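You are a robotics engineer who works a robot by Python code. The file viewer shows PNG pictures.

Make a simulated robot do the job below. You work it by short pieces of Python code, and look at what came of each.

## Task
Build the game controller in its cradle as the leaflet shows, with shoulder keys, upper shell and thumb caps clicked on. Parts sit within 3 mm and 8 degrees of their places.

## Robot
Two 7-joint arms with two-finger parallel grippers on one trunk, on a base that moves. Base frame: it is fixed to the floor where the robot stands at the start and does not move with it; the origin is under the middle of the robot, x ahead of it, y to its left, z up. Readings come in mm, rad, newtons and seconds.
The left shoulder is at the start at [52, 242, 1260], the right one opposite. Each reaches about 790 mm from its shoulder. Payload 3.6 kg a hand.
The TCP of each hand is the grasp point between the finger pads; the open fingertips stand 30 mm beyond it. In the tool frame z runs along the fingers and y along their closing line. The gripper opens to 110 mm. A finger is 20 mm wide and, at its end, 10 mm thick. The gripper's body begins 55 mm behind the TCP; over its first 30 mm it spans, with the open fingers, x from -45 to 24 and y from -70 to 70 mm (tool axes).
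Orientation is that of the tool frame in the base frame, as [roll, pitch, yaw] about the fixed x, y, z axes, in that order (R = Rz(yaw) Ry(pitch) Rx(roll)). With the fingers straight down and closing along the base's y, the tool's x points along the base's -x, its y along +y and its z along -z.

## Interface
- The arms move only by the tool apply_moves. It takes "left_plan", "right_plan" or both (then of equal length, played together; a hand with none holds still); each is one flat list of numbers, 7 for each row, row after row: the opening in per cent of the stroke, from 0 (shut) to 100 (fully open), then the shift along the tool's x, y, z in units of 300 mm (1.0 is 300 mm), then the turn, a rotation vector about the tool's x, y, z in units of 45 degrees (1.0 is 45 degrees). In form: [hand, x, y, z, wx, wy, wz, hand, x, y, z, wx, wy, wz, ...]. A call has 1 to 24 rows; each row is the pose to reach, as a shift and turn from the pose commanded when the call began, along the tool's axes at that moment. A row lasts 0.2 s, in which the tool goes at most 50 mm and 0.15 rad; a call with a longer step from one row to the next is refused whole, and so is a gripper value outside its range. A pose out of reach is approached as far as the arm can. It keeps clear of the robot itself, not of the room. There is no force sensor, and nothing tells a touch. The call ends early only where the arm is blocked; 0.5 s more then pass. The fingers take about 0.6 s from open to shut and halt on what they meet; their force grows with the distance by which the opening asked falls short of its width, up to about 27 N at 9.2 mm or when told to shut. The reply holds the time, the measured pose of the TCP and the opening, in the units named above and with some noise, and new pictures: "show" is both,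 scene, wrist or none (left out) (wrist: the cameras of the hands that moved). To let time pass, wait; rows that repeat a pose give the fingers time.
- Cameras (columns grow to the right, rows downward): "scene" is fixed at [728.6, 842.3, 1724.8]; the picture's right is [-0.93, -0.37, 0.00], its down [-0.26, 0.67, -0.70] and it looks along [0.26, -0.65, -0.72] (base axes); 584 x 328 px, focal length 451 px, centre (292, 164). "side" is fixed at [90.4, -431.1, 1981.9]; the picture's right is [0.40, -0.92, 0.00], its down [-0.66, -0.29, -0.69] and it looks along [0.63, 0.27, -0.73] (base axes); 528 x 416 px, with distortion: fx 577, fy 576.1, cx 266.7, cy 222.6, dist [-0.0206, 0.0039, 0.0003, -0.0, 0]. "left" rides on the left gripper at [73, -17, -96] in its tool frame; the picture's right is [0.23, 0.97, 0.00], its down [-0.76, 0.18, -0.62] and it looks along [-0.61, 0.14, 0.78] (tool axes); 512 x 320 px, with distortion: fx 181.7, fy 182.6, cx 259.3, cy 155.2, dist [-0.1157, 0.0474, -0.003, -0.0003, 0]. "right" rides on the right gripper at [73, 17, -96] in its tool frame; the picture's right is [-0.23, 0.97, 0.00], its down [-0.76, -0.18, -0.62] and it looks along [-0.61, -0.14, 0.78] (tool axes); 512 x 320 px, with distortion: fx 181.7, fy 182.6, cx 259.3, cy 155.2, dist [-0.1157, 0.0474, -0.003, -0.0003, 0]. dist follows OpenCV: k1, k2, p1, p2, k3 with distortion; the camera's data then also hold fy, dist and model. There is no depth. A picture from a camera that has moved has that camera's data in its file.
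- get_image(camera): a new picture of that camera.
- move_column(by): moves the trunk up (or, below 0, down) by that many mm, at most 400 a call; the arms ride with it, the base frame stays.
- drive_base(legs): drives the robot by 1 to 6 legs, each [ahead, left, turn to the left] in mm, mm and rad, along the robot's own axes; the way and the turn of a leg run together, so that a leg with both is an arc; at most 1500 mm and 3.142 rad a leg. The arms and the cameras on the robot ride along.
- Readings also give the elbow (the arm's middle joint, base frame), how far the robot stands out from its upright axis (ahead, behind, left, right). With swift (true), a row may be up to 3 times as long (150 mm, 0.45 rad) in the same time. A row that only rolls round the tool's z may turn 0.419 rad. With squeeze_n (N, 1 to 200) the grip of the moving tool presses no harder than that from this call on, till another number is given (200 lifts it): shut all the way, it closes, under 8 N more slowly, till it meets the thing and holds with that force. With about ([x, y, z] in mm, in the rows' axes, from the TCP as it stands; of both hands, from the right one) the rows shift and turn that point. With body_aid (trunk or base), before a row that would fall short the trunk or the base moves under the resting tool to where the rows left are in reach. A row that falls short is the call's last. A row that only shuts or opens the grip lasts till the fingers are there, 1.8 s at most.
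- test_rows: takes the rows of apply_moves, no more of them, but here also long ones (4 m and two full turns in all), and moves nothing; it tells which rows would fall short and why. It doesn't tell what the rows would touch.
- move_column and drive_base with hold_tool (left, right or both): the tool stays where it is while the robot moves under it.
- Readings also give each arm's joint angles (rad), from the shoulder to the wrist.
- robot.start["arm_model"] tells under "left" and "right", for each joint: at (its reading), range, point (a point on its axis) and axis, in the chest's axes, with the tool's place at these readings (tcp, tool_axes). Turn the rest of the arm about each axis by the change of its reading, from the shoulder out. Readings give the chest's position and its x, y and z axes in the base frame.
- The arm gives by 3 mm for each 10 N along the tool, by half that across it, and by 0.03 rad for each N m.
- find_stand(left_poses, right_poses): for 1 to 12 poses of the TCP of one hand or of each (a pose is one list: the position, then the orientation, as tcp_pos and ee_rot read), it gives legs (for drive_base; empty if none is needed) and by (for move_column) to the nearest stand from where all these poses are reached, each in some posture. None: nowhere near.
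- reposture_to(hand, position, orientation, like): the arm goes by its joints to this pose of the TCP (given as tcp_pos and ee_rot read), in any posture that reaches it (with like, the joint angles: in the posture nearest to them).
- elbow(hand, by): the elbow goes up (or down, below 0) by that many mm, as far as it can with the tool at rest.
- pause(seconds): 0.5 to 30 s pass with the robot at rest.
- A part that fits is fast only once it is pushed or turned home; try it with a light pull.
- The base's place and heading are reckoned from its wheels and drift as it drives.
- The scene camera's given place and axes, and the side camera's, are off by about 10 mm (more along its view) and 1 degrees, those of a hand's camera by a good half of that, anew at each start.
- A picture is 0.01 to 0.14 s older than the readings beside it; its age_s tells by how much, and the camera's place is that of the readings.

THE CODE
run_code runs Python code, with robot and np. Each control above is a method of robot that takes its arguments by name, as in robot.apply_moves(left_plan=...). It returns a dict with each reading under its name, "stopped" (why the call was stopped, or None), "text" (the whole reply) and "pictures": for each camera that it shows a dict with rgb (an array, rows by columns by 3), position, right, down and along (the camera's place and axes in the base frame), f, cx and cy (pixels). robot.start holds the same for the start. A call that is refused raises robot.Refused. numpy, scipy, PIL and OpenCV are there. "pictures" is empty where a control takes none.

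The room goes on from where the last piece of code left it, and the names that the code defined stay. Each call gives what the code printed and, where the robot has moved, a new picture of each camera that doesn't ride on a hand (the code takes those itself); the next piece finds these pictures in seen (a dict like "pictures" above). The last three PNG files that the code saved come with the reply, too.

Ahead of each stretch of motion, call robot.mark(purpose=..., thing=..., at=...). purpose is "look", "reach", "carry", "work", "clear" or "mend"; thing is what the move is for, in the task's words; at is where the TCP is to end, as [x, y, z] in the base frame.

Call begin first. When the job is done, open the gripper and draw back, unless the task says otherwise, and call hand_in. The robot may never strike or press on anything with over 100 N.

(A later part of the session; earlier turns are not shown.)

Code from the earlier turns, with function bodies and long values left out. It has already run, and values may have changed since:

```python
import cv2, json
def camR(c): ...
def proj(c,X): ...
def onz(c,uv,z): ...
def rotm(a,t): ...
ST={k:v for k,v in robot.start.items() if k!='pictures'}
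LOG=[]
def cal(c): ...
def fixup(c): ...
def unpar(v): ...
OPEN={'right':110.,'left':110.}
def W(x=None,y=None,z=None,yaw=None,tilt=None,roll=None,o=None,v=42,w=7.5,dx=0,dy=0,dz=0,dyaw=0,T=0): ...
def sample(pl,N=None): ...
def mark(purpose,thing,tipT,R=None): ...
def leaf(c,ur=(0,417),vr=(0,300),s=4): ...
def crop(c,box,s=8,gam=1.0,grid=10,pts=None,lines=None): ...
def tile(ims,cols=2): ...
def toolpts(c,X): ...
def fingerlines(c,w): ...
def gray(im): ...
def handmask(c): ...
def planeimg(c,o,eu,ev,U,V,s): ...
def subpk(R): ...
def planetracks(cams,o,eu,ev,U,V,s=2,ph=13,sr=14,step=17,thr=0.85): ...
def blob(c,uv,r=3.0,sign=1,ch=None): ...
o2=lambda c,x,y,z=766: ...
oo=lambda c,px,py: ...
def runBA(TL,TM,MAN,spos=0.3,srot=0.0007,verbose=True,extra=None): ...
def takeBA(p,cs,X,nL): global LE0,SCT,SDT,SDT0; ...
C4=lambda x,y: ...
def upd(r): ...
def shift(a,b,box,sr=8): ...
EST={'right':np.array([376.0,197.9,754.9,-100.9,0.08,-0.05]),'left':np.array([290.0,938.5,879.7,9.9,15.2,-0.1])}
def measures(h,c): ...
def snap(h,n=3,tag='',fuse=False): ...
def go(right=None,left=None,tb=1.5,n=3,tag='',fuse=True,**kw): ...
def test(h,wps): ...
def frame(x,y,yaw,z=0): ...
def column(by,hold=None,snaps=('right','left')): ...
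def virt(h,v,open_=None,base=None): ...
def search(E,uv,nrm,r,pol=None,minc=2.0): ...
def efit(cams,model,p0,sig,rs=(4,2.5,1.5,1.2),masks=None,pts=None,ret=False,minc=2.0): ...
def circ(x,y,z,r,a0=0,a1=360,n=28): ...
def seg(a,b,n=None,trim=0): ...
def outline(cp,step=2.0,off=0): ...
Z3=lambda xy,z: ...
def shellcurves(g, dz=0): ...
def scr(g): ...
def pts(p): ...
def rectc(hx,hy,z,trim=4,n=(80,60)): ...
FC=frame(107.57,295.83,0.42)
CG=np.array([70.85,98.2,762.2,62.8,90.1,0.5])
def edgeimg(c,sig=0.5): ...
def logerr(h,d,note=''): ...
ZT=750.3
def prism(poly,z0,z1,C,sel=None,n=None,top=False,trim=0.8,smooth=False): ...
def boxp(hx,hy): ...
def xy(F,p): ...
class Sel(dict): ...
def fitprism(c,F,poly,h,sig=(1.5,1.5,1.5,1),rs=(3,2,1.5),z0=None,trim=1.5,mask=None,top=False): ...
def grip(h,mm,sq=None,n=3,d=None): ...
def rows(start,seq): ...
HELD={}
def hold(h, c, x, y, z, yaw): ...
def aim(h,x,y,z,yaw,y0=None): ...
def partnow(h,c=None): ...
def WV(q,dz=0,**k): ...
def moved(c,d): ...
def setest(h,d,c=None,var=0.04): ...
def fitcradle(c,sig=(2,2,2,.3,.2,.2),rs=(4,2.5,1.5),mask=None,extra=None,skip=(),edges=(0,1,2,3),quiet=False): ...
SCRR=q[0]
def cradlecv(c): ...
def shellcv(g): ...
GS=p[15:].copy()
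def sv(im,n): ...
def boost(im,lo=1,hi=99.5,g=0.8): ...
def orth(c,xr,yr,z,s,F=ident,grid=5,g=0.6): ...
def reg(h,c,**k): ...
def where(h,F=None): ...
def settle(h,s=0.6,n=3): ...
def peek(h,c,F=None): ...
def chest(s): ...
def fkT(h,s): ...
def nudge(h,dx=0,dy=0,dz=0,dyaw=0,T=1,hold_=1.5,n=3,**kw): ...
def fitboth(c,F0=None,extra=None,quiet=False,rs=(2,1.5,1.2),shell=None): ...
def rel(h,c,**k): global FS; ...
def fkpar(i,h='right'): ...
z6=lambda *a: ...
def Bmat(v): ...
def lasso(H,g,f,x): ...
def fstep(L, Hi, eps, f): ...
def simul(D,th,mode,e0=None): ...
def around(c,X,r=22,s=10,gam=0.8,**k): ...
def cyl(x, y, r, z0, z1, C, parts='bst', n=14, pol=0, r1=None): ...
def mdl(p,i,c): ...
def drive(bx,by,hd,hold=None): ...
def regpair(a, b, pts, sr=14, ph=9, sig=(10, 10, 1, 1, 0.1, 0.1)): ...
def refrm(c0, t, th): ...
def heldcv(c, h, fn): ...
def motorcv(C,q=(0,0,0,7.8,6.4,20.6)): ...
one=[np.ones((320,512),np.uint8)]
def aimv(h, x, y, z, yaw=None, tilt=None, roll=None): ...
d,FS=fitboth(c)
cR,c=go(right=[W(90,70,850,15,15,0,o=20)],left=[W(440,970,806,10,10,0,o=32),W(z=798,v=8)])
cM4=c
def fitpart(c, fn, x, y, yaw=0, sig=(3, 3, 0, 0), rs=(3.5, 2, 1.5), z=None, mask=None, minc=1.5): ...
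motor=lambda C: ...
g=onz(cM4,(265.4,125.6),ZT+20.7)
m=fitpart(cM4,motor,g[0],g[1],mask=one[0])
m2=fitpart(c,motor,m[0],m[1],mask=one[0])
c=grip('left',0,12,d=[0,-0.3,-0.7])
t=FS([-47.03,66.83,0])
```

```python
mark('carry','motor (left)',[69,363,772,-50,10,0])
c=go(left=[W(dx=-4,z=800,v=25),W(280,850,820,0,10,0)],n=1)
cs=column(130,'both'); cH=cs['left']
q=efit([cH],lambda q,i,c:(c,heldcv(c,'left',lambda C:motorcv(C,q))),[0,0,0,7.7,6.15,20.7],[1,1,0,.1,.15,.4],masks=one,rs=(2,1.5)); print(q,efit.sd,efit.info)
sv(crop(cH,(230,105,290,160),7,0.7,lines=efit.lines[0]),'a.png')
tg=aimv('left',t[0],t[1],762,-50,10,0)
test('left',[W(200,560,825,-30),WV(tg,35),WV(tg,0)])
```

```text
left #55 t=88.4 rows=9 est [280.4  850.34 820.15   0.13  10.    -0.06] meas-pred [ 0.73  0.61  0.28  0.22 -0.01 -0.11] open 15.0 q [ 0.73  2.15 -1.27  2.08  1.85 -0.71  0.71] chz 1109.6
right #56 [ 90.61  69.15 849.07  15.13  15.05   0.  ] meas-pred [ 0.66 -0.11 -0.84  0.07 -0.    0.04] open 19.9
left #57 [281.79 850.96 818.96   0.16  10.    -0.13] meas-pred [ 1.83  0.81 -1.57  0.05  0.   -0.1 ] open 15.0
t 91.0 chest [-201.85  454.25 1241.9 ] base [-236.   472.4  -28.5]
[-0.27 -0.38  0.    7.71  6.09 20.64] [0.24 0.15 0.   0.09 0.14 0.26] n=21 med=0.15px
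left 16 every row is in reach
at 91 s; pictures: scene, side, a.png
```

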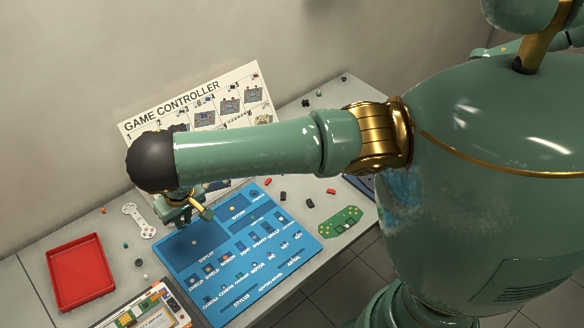

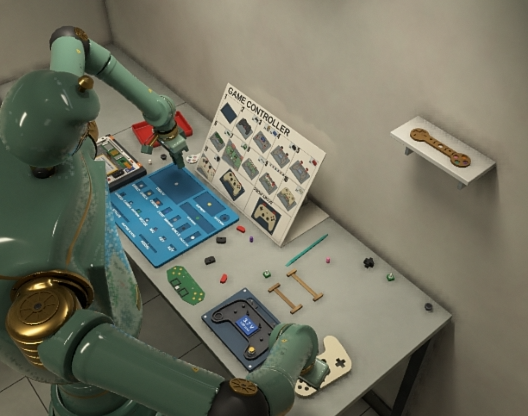

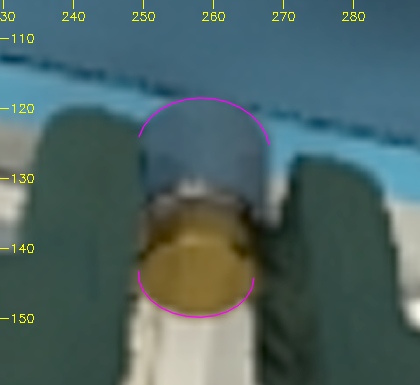

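```python
HELD['left']=(HELD['left'][0]+HELD['left'][1]@np.array([q[0]*.7,q[1]*.7,0]),HELD['left'][1])
tg=aimv('left',t[0],t[1],762,-50,10,0)
c=go(left=[W(190,540,825,-30),WV(tg,40),WV(tg,19,v=14),WV(tg,14,v=4)],fuse=False); d,q=rel('left',c)
sv(crop(c,(100,20,400,200),4,0.6,lines=efit.lines[0]),'a.png')
```

```text
left #58 t=95.1 rows=18 est [ 69.29 362.68 785.74 -50.    10.     0.  ] meas-pred [-1.06  0.77  0.26 -0.15 -0.12 -0.23] open 15.0 q [ 0.78  0.45 -1.48  2.01  1.15 -1.86  1.72] chz 1241.0
err [-2.13  1.33 -0.95  0.06 -0.26 -0.33] shell in cradle [8.27 0.  ] -0.11 sd [0.12 0.16 0.13] n=407 med=0.16px
   part in shell [-48.87  68.36 775.06] ypr [-60.34   0.14  -0.35]
at 95 s; pictures: scene, side, a.png
```

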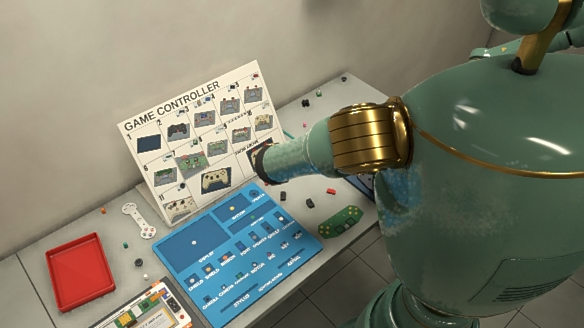

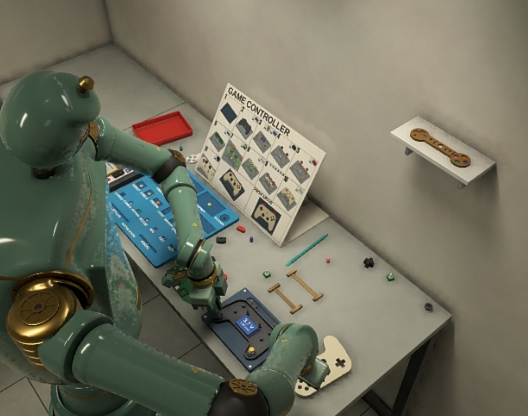

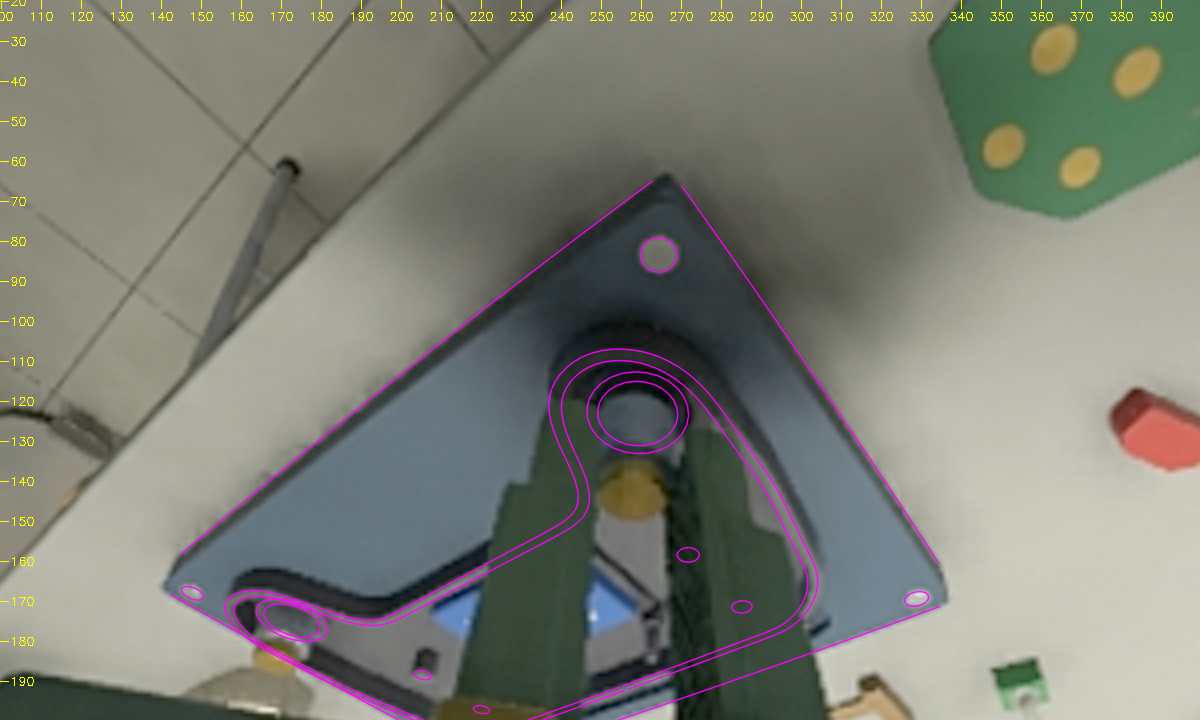

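```python
def othermask(c,m=None):
    # also hide the other hand, roughly
    m=handmask(c) if m is None else m; o='left' if c['hand']=='right' else 'right'; p,R=unpar(EST[o]); w=OPEN[o] if OPEN[o]>0 else ST[o+'_opening']
    for X in([[x,y,z] for x in(-13,13) for y in(-w/2-18,w/2+18) for z in(-55,36)],[[x,y,z] for x in(-48,90) for y in(-62,62) for z in(-55,-240)]):
        X=np.array(X,float)@R.T+p; q=(X-c['position'])@camR(c)
        if (q[:,2]>20).all() and (np.hypot(q[:,0],q[:,1])<2.2*q[:,2]).all(): cv2.fillConvexPoly(m,cv2.convexHull(proj(c,X).round().astype(np.int32)),0)
    return m
SHX=lambda: shellcv(GS)
def fitboth(c,F0=None,quiet=False,rs=(2,1.5,1.2),shell=None,also=(),ssig=(1,1,.5)):
    F0=F0 or FS; cs=[c]+list(also); ms=[othermask(a) for a in cs]; ds=[fitcradle(a,quiet=True,mask=m) for a,m in zip(cs,ms)]; c1=[moved(a,d) for a,d in zip(cs,ds)]
    S=FC(scr(CG)); cc=[cradlecv(a)+[(circ(*S[k],SCRR),0) for k in range(4)] for a in c1]; sc_=SHX() if shell is None else shell; n=len(cs)
    q=efit(c1,lambda q,i,c:(moved(c,q[3+6*i:9+6*i]),cc[i]+[(frame(*q[:3])(x),s) for x,s in sc_]),np.r_[F0.a[:3],np.zeros(6*n)],list(ssig)+[.5,.5,.5,.1,.1,.1]*n,rs=rs,masks=ms)
    fitboth.cams=[moved(a,q[3+6*i:9+6*i]) for i,a in enumerate(c1)]
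    if not quiet: print('err',ds[0]+q[3:9],'shell in cradle',FC.inv([q[0],q[1],0])[:2],round(q[2]-FC.a[2],2),'sd',efit.sd[:3],efit.info)
    return ds[0]+q[3:9],frame(*q[:3])
def trim(h,q,target,dz,g=1.0,v=3.5,first=0.25):
    e=rotm([0,0,1],np.radians(FS.a[2]))[:2,:2]@(np.array(target[:2])-q[:2])*g
    return go(**{h:[W(dx=e[0],dy=e[1],dz=dz*first,T=1),W(dz=dz*(1-first),v=v,T=1),W(T=1)]},tb=0.5,fuse=False)
cR=snap('right',3); d,FS=fitboth(cR); cR=setest('right',d,cR)
d,q=rel('left',c,also=[cR])
c=trim('left',q,(-47.03,66.83),769.2-q[2]); cR=snap('right',3); d,q=rel('left',c,also=[cR])
```

```text
err [-0.    0.02  0.03  0.03 -0.07 -0.04] shell in cradle [ 8.29 -0.2 ] -0.21 sd [0.07 0.09 0.06] n=666 med=0.21px
err [-2.14  1.33 -0.91  0.06 -0.27 -0.34] shell in cradle [ 8.3  -0.14] -0.17 sd [0.06 0.08 0.06] n=1074 med=0.19px
   part in shell [-48.99  68.46 775.09] ypr [-60.27   0.14  -0.36]
left #60 t=96.0 rows=4 est [ 71.25 361.07 779.84 -50.    10.     0.  ] meas-pred [-1.39  0.94 -0.28 -0.13 -0.14 -0.27] open 15.0 q [ 0.78  0.45 -1.48  1.99  1.14 -1.84  1.7 ] chz 1241.0
err [-2.14  1.17 -0.55  0.08 -0.3  -0.35] shell in cradle [ 8.32 -0.22] -0.21 sd [0.06 0.08 0.06] n=1055 med=0.18px
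   part in shell [-47.11  66.71 769.56] ypr [-60.21   0.17  -0.38]
at 96 s; pictures: scene, side
```

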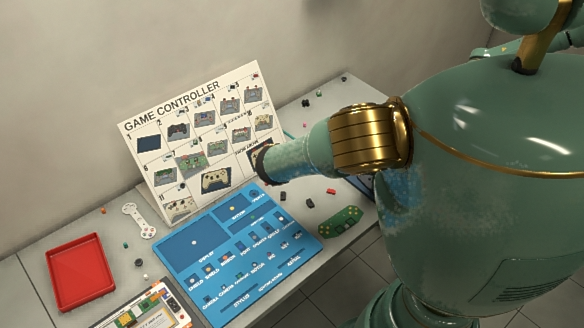

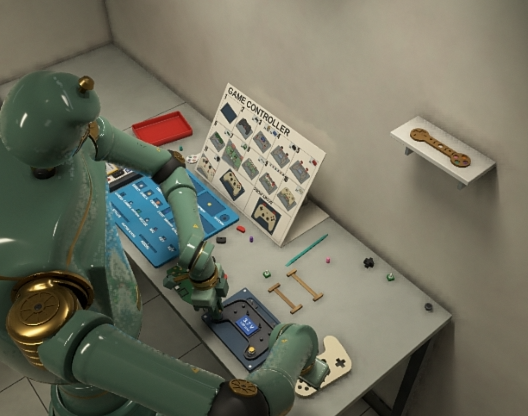

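```python
c0=c; c=trim('left',q,(-47.03,66.83),764.0-q[2],v=3); cR=snap('right',3); d,q=rel('left',c,also=[cR]); print(shift(c0,c,(250,128,266,150),4))
```

```text
left #62 t=96.9 rows=4 est [ 71.33 361.18 774.28 -50.    10.     0.  ] meas-pred [-1.54  0.98  3.64 -0.15  0.06  0.06] open 15.1 q [ 0.78  0.44 -1.49  1.98  1.13 -1.84  1.7 ] chz 1241.1
err [-2.07  1.6   2.93  0.01 -0.15 -0.09] shell in cradle [ 8.29 -0.  ] -0.18 sd [0.06 0.08 0.06] n=1057 med=0.18px
   part in shell [-46.83  67.09 767.48] ypr [-60.32   0.07  -0.1 ]
(array([0.55, 1.32], dtype=float32), 0.9084951281547546)
at 97 s; pictures: scene, side
```

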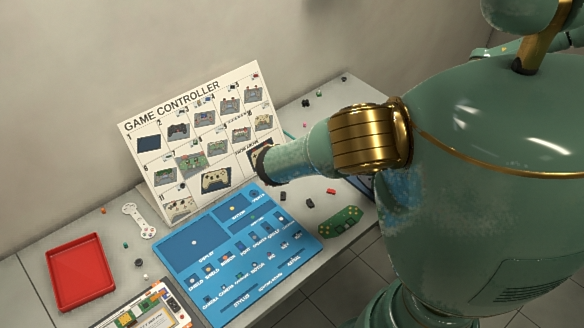

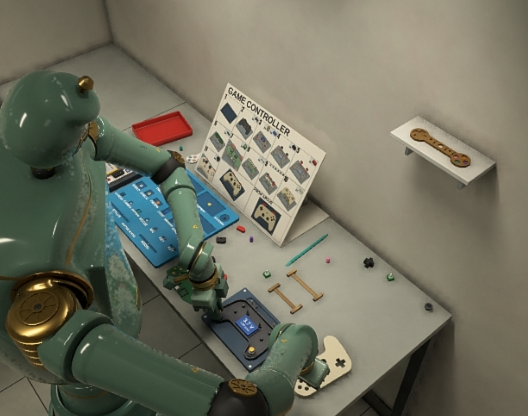

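```python
cl,cr=fitboth.cams; t=FS([-47.03,66.83,0]); pn=partnow('left',cl)[0]
def ov(c): return [proj(c,circ(t[0],t[1],767.8,r)) for r in(8.55,10.85)]+[(proj(c,x),1) for x,_ in cyl(pn[0],pn[1],7.7,pn[2],pn[2]+14.5,c['position'],'bs')+cyl(pn[0],pn[1],6.15,pn[2]+15,pn[2]+20.7,c['position'],'t')]
sv(tile([around(cl,[t[0],t[1],774],26,10,0.45,lines=ov(cl)),around(cl,[t[0],t[1],774],26,10,0.45),around(cal(LOG[60]),[t[0]+2,t[1]-1,776],26,10,0.45),around(cr,[t[0],t[1],774],26,10,0.5,lines=ov(cr)),around(cr,[t[0],t[1],774],26,10,0.5),around(cal(LOG[61]),[t[0],t[1],774],26,10,0.5)],3),'a.png')
```

```text
at 97 s; pictures: a.png
```

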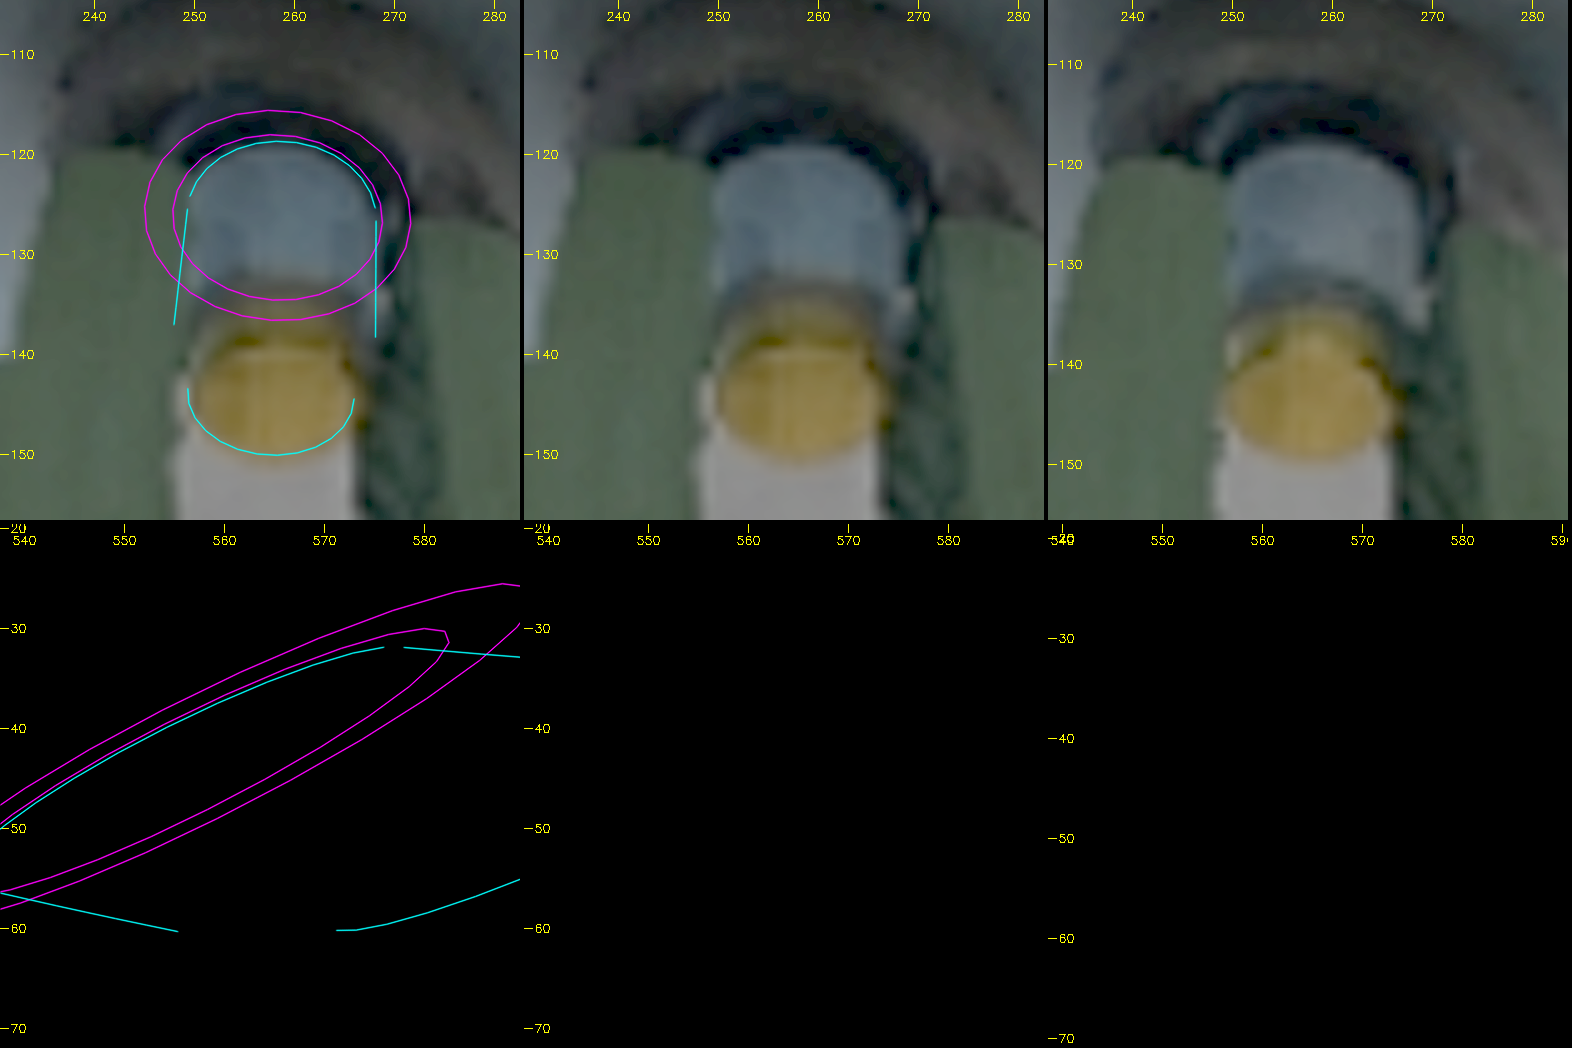

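```python
def grabf(h,n):
    acc=0
    for i in range(n): acc=acc+robot.get_image(camera=h)['pictures'][h]['rgb'].astype(np.float32)
    return acc/n
F_=grabf('left',14)
def stretch(c,F_,lo,hi):
    c=dict(c); g=F_.mean(2); c['rgb']=np.repeat((np.clip((g-lo)/(hi-lo),0,1)**0.7*255)[...,None],3,2).astype(np.uint8); return c
print(F_[110:122,258].mean(1))
cs_=stretch(cl,F_,0,35)
rim=[(proj(cl,FS(x)),2) for x,_ in shellcv(GS)[:2]]
sv(tile([crop(cs_,(232,102,286,142),14),crop(cs_,(232,102,286,142),14,lines=ov(cl)+rim)]),'a.png')
```

```text
[ 8.43  7.43  7.48  7.64  4.93  2.79  2.55  1.86  3.33 12.67 30.4  31.24]
at 97 s; pictures: a.png
```

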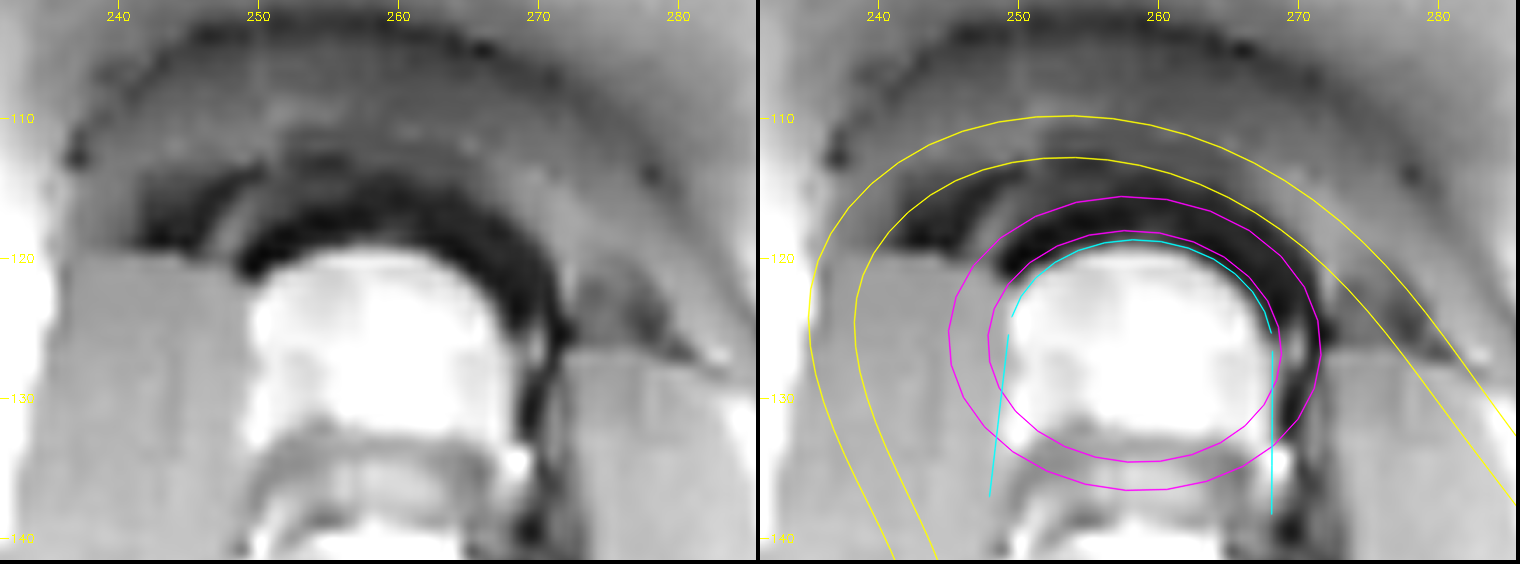

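```python
a=np.degrees(np.arctan2(*(cl['position'][:2]-t[:2])[::-1]))
q1=efit([cs_],lambda q,i,c:(c,[(circ(q[0],q[1],767.8,q[2],a-55,a+75,30),1)]),[t[0],t[1],10.85],[2,2,.15],masks=one,rs=(2,1.5)); print(q1-[t[0],t[1],0],efit.sd,efit.info); l1=efit.lines[0]
q2=efit([cs_],lambda q,i,c:(c,[(circ(q[0],q[1],767.8,q[2],a-60,a+70,30),-1)]),[t[0],t[1],7.7],[2,2,.1],masks=one,rs=(2,1.5)); print(q2-[t[0],t[1],0],efit.sd,efit.info)
print('motor - ring',q2[:2]-q1[:2],'tool x,y',cl['R'][:2,0],cl['R'][:2,1])
sv(crop(cs_,(236,106,280,136),14,lines=l1+efit.lines[0]),'a.png')
```

```text
[ 0.35  1.53 10.79] [0.18 0.13 0.14] n=29 med=0.21px
[ 0.09 -0.26  7.71] [0.12 0.11 0.09] n=30 med=0.06px
motor - ring [-0.26 -1.78] tool x,y [-0.63  0.75] [0.77 0.64]
at 97 s; pictures: a.png
```

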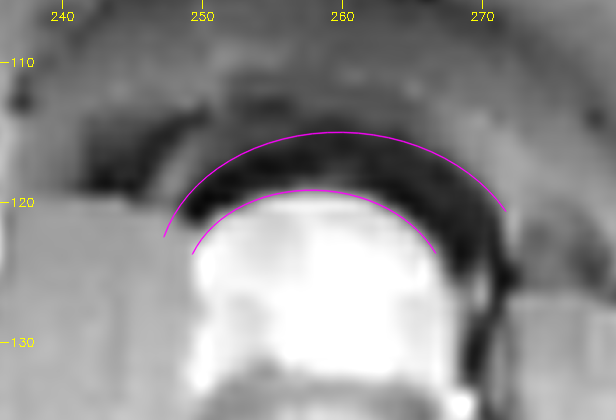

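```python
HELD['left']=(HELD['left'][0]+HELD['left'][1]@np.array([0,0,0.7]),HELD['left'][1]); c0=c
c=go(left=[W(dz=3.0,T=1),W(dx=0.1,dy=0.9,T=1.5),W(dz=-2.2,T=1.5),W(T=1)],tb=0.5,fuse=False); d,q=rel('left',c); print(shift(c0,c,(250,128,266,150),4))
```

```text
left #64 t=98.1 rows=6 est [ 71.43 362.08 775.08 -50.    10.     0.  ] meas-pred [-1.91  0.25  2.72 -0.13  0.13  0.08] open 15.0 q [ 0.78  0.44 -1.49  1.98  1.13 -1.84  1.7 ] chz 1241.1
err [-2.44  0.87  2.21  0.04 -0.16 -0.04] shell in cradle [8.3  0.01] -0.06 sd [0.12 0.18 0.13] n=376 med=0.15px
   part in shell [-46.96  67.35 768.26] ypr [-60.4    0.09  -0.05]
(array([-0.03, -0.07], dtype=float32), 0.9770946502685547)
at 98 s; pictures: scene, side
```

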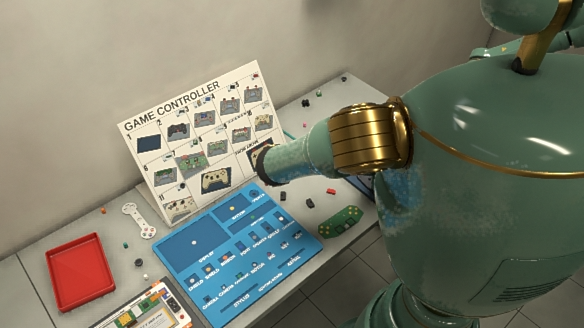

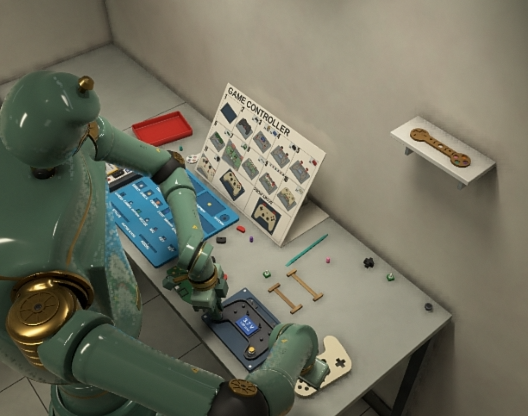

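```python
ims=[]
for i in(58,60):
    c_=cal(LOG[i]); d_,F2=fitboth(c_,quiet=True); c_=fitboth.cams[0]; t2=F2([-47.03,66.83,0]); s_=stretch(c_,c_['rgb'].astype(float),0,45)
    ims+=[crop(s_,(232,98,286,138),13),crop(s_,(232,98,286,138),13,lines=[proj(c_,circ(t2[0],t2[1],767.8,r)) for r in(8.55,10.85)]+[(proj(c_,F2(x)),2) for x,_ in shellcv(GS)[:2]])]
sv(tile(ims),'a.png')
```

```text
at 98 s; pictures: a.png
```

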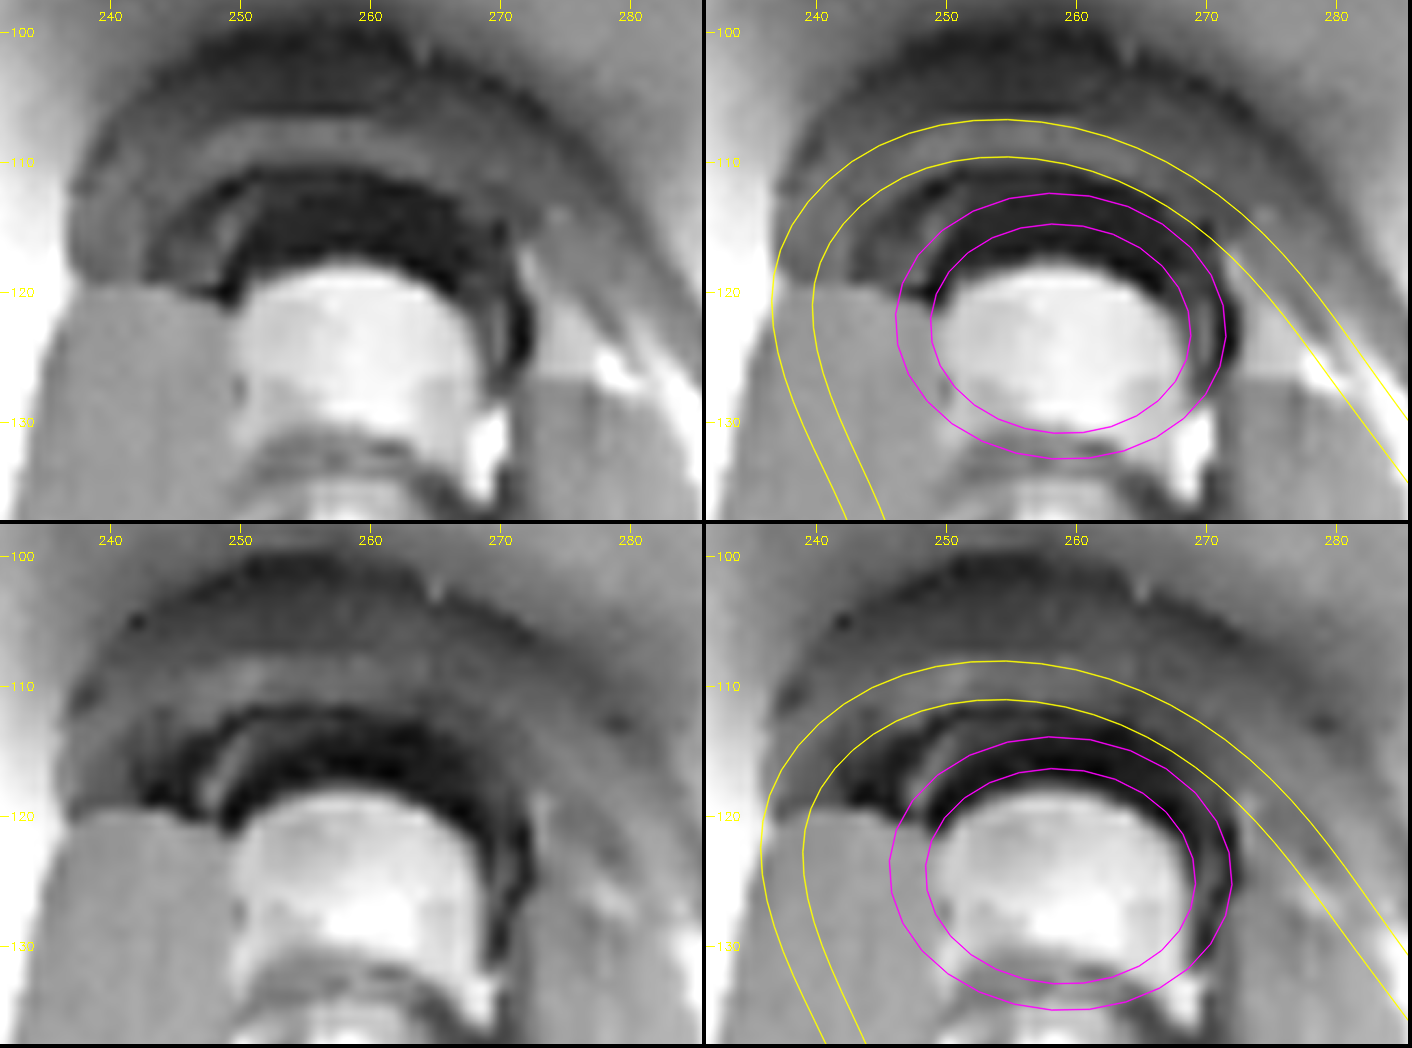

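```python
c=go(left=[W(dz=4.2,T=1),W(dx=0.55,dy=0.0,T=1),W(dz=-3.8,T=2),W(T=1)],tb=0.5,fuse=False); d,q=rel('left',c); print(shift(c0,c,(250,128,266,150),4))
```

```text
left #65 t=99.5 rows=6 est [ 71.98 362.08 775.48 -50.    10.     0.  ] meas-pred [-2.14  0.48  1.96 -0.19  0.01  0.14] open 15.0 q [ 0.78  0.45 -1.49  1.98  1.13 -1.84  1.7 ] chz 1241.0
err [-2.56  1.2   0.71 -0.03 -0.14  0.06] shell in cradle [8.19 0.07] 0.05 sd [0.14 0.19 0.15] n=373 med=0.14px
   part in shell [-46.28  67.7  767.15] ypr [-60.58   0.09   0.05]
(array([-0.15, -0.36], dtype=float32), 0.904350757598877)
at 100 s; pictures: scene, side
```

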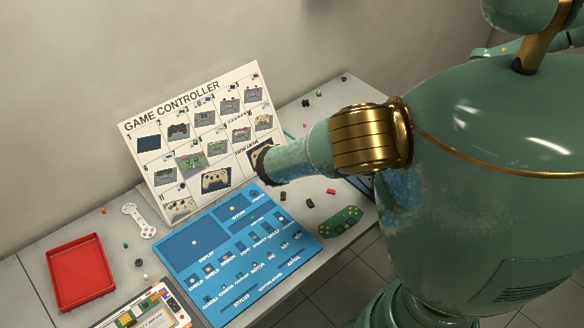

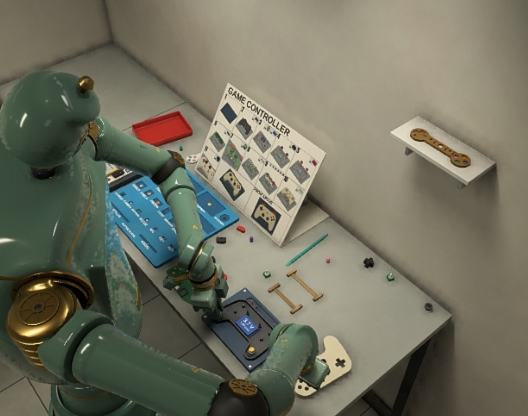

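```python
c1=c; c=go(left=[W(dz=-2.0,T=1.5),W(T=1)],tb=0.5,fuse=False); d,q=rel('left',c); print(shift(c1,c,(250,128,266,150),4))
cl=fitboth.cams[0]; t=FS([-47.03,66.83,0]); pn=partnow('left',cl)[0]
sv(tile([around(cl,[t[0],t[1],774],26,10,0.45,lines=ov(cl)),around(cl,[t[0],t[1],774],26,10,0.45)]),'a.png')
```

```text
left #66 t=100.2 rows=3 est [ 71.98 362.08 773.48 -50.    10.     0.  ] meas-pred [-1.39  0.06  0.53 -0.2  -0.13  0.18] open 15.0 q [ 0.77  0.44 -1.49  1.97  1.12 -1.83  1.69] chz 1241.0
err [-2.38  1.12  0.35 -0.02 -0.35  0.07] shell in cradle [ 8.5  -0.89] 0.3 sd [0.16 0.2  0.18] n=362 med=0.13px
   part in shell [-46.12  68.83 764.8 ] ypr [-60.82   0.3    0.02]
(array([ 0.05, -0.06], dtype=float32), 0.9745050668716431)
at 100 s; pictures: scene, side, a.png
```

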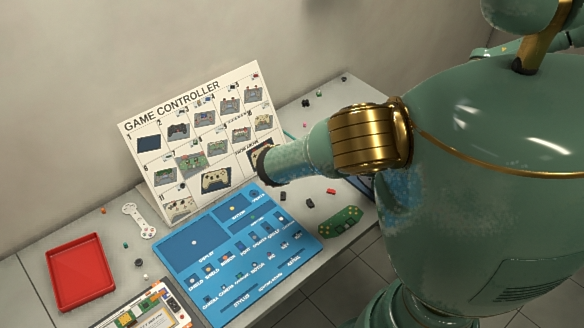

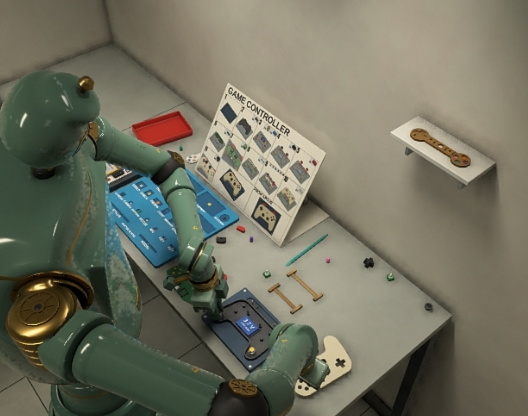

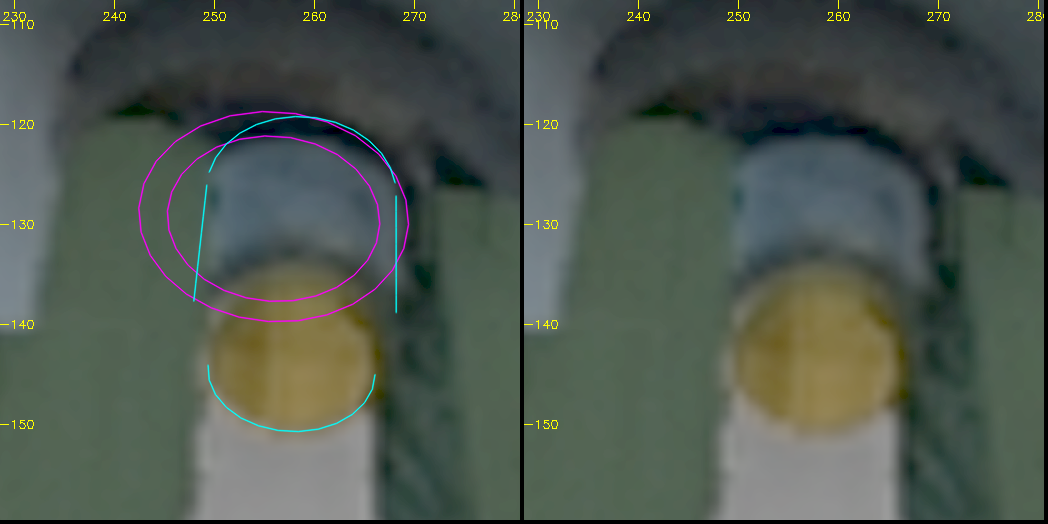

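```python
setest('left',[-2.3,1.1,-0.3,0,-0.25,0]); FS=frame(*FC([8.3,-0.1,0])[:2],0.22)
mark('clear','motor (left)',[75,365,820,-50,10,0])
c=go(left=[W(dz=-1.2,T=1),W(o=26,T=2),W(dx=6,dy=2,z=822,v=22)],tb=0.7,n=6); cR=snap('right',3); d,FS=fitboth(c,also=[cR]); c=setest('left',d,c); cS3=c
t=FS([-47.03,66.83,0])
ln=[proj(c,x) for x,_ in cyl(t[0],t[1],6.2,777,782.6,c['position'],'tn')]+[(proj(c,circ(t[0],t[1],767.8,10.85)),1)]+[(proj(c,FS(x)),2) for x,_ in shellcv(GS)[:2]]
sv(tile([around(c,[t[0],t[1],772],30,9,0.6,lines=ln),around(c,[t[0],t[1],772],30,9,0.6)]),'a.png'); sv(crop(c,(100,20,400,200),4,0.6),'b.png')
```

```text
left #67 t=102.0 rows=6 est [ 75.73 365.03 822.02 -50.08   9.82   0.04] meas-pred [ 0.38 -1.04  0.16 -0.23  0.21  0.12] open 26.2 q [ 0.86  0.47 -1.46  2.09  1.29 -1.97  1.8 ] chz 1240.9
err [-0.13 -0.12 -0.27  0.1  -0.07  0.03] shell in cradle [ 9.51 -0.42] -1.13 sd [0.05 0.06 0.04] n=1192 med=0.17px
at 102 s; pictures: scene, side, a.png, b.png
```

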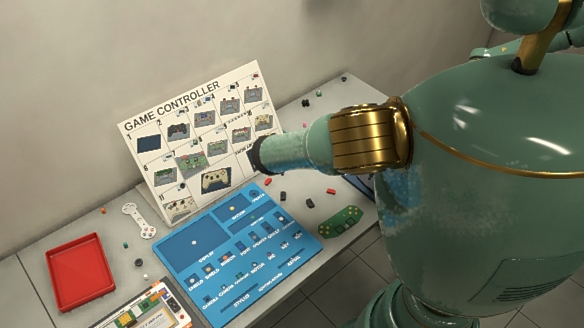

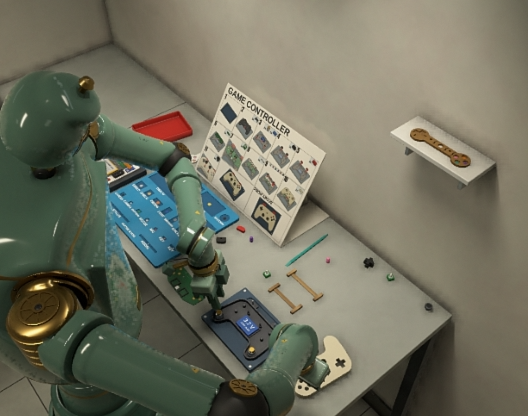

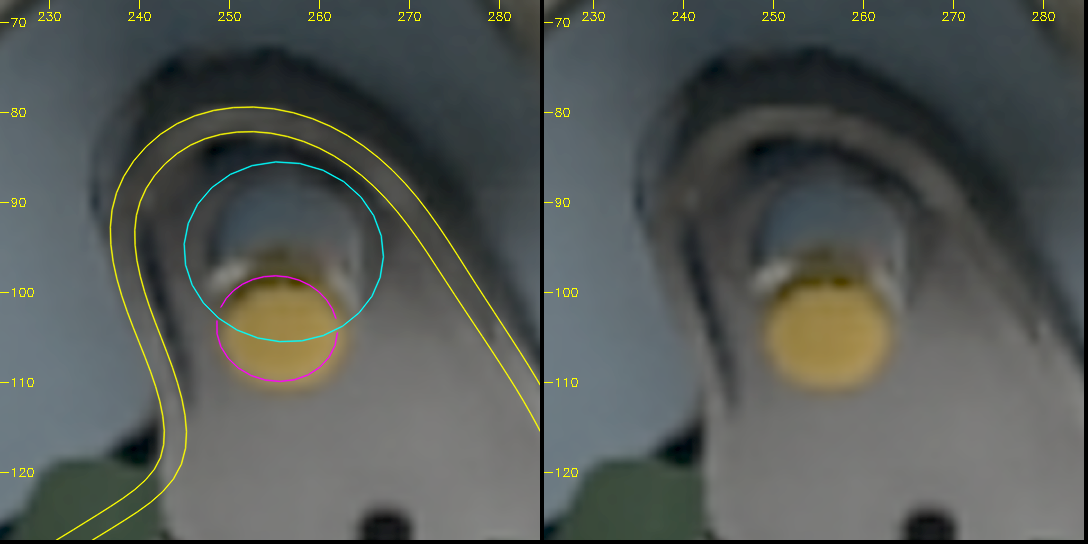

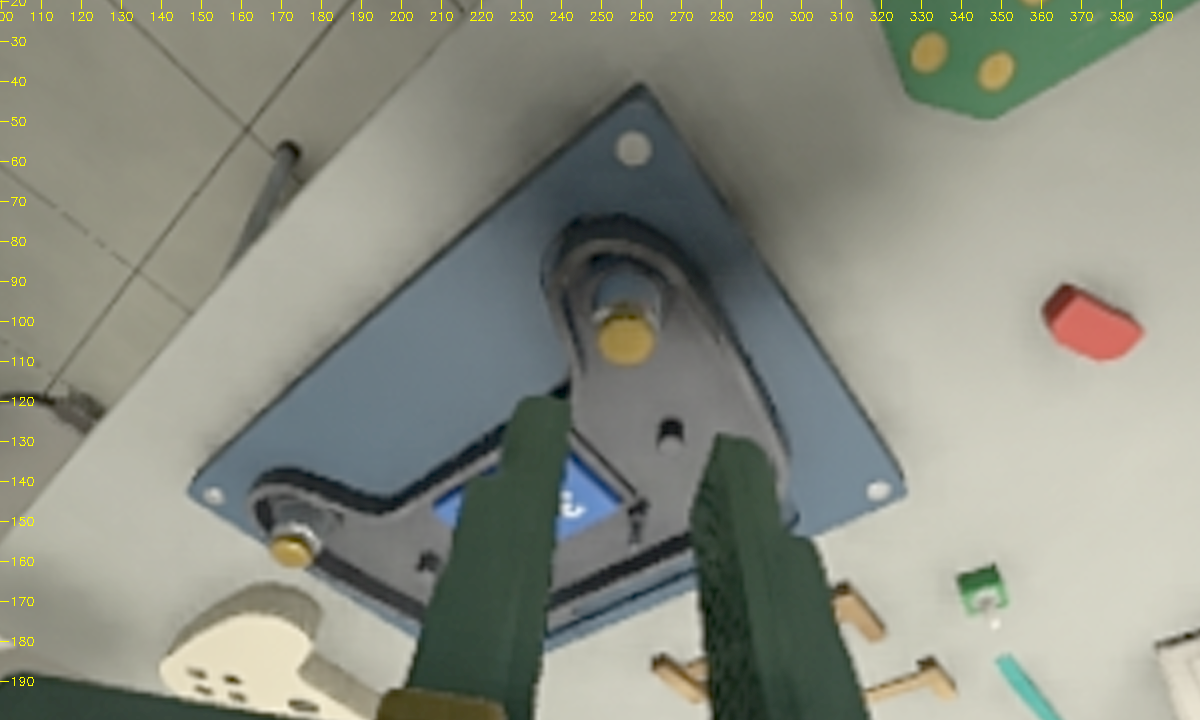

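```python
test('left',[W(160,532,795,-105,0,0),W(z=753)]); test('left',[W(160,532,795,-105,0,0),W(160,252,810,-180),W(z=764)])
mark('reach','trigger',[160,532,753,-105,0,0])
c=go(left=[W(160,532,802,-105,0,0,o=44),W(z=792,v=8)]); cT1=c
sv(tile([crop(c,(60,0,460,210),2,0.8),orth(c,(135,185),(505,555),758.3,10,g=0.7)]),'a.png')
```

```text
left 10 every row is in reach
left 21 every row is in reach
left #69 t=104.9 rows=11 est [ 160.92  531.45  792.18 -105.03    0.05    0.04] meas-pred [ 1.48 -0.89  0.28 -0.05  0.08  0.05] open 44.1 q [ 0.86  1.   -1.45  2.12  1.36 -1.58  0.31] chz 1240.9
at 105 s; pictures: scene, side, a.png
```

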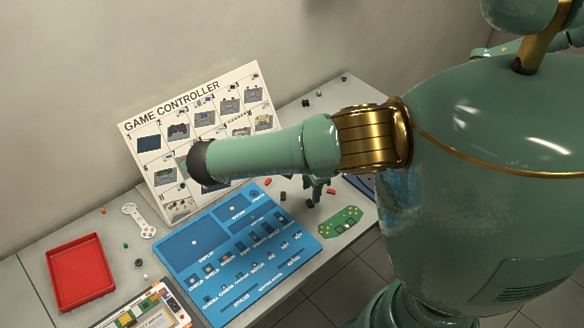

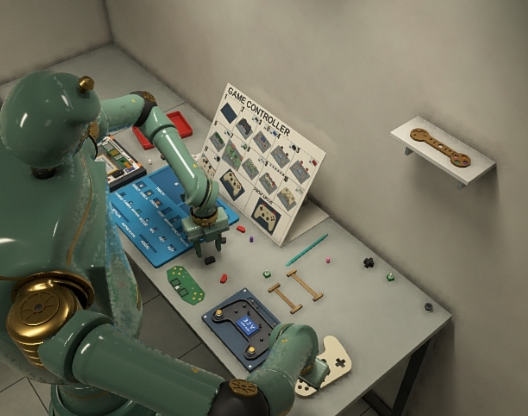

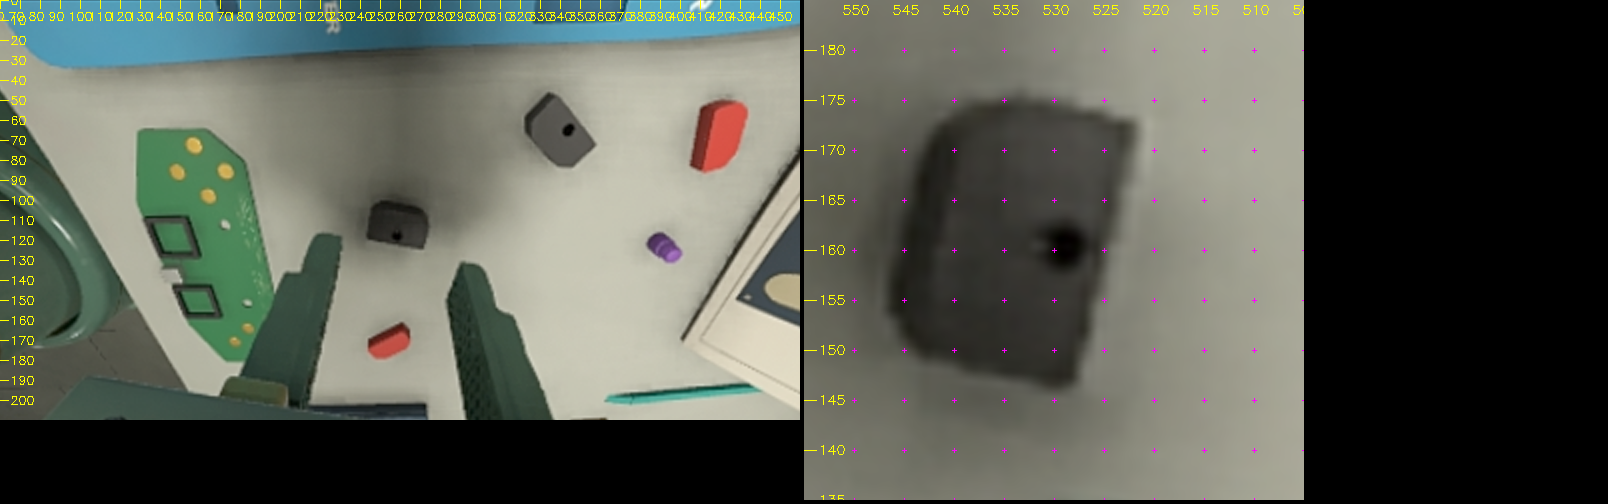

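```python
def hexp(b,w,s,f,wf): return np.array([(-b,-w),(s,-w),(f,-wf),(f,wf),(s,w),(-b,w)],float)
cB1=cal(LOG[20]); views=[cT1,cB1,cS3]
def outsign(cv): return [(x,1) for x,_ in cv]
def prismcv(S_,key,poly,z0,z1,C,pol=1,top=False):
    # silhouette with outward normals (brighter outside for pol=1)
    cv=S_.prism(key,poly,z0,z1,C,trim=1.0); face=S_[key][0]; out=[]; k=0
    for i in range(len(poly)):
        out.append((cv[k][0],pol)); k+=1
        if face[i]!=face[i-1]: out.append((cv[k][0][::-1] if face[i] else cv[k][0],pol)); k+=1
    return out
S_=Sel()
def mdl(p,i,c):
    c=moved(c,p[13+3*i:16+3*i]); cv=[]
    for j in((0,1),(0,))[i]:
        F=frame(*p[7+3*j:10+3*j]); cv+=prismcv(S_,(i,j),xy(F,hexp(*p[:5])),ZT,ZT+p[5],c['position'])+[(F(circ(0,0,ZT+p[5],p[6],n=14)),1)]
    return c,cv
h2=onz(cT1,blob(cT1,(344,65),3,-1),758.5); print(h2)
p=efit(views[:2],mdl,np.r_[4.8,13.5,7,12.5,8.5,8.3,2.2,160.3,529.2,76,h2[0],h2[1],-135,np.zeros(6)],np.r_[1,1,2,1,2,1.5,.4,2,2,4,2,2,8,[.4]*3,[.7]*3],rs=(3,2,1.5)); print(p,efit.sd,efit.info,sep='\n'); pT=p.copy(); LT=efit.lines
S_=Sel()
def mdk(p,i,c):
    c=moved(c,pT[13+3*i:16+3*i]+p[12+3*i:15+3*i]); cv=[]
    for j in(0,1):
        F=frame(*p[6+3*j:9+3*j]); cv+=prismcv(S_,(i,j),xy(F,hexp(*p[:5])),ZT,ZT+p[5],c['position'],0)
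    return c,cv
k1=onz(cT1,(255,171),755); k2=onz(cT1,(419,67),755); print(k1,k2)
p=efit(views[:2],mdk,np.r_[4.8,13.5,4,8,8.5,9,k1[0]-1,k1[1]+1.3,-58,k2[0]-1.5,k2[1]-.5,17,np.zeros(6)],np.r_[0,1,2,2,2,2,2,2,6,2,2,8,[.3]*6],rs=(4,3,2,1.5)); print(p,efit.sd,efit.info,sep='\n'); pK=p.copy(); LK=efit.lines
sv(tile([around(cT1,[160,532,755],24,8,lines=LT[0]),around(cT1,h2,26,7,lines=LT[0]),around(cB1,[160,532,755],24,8,lines=LT[1]),around(cT1,k1,18,10,lines=LK[0]),around(cT1,k2,26,7,lines=LK[0]),around(cB1,k1,18,10,lines=LK[1]),around(cB1,k2,24,8,lines=LK[1])],4),'a.png')
```

```text
[231.22 574.46 758.5 ]
[   4.67   13.74    7.85   11.89    8.72    9.73    2.25  160.34  530.29   76.15  230.33  574.88 -131.53    0.01   -0.08   -0.57    0.08    0.07
    1.82]
[0.08 0.06 0.18 0.1  0.19 0.18 0.05 0.35 0.37 0.33 0.38 0.35 0.28 0.35 0.35 0.35 0.44 0.42 0.46]
n=313 med=0.10px
[154.11 457.89 755.  ] [298.75 571.16 755.  ]
[  4.8   12.6    3.59   7.48   7.92   9.15 153.49 459.06 -57.93 297.77 570.26  16.24   0.39  -0.09   0.86  -0.41   0.1   -0.41]
[0.   0.05 0.14 0.08 0.14 0.12 0.24 0.23 0.45 0.22 0.22 0.24 0.22 0.23 0.19 0.22 0.23 0.19]
n=332 med=0.09px
at 105 s; pictures: a.png
```

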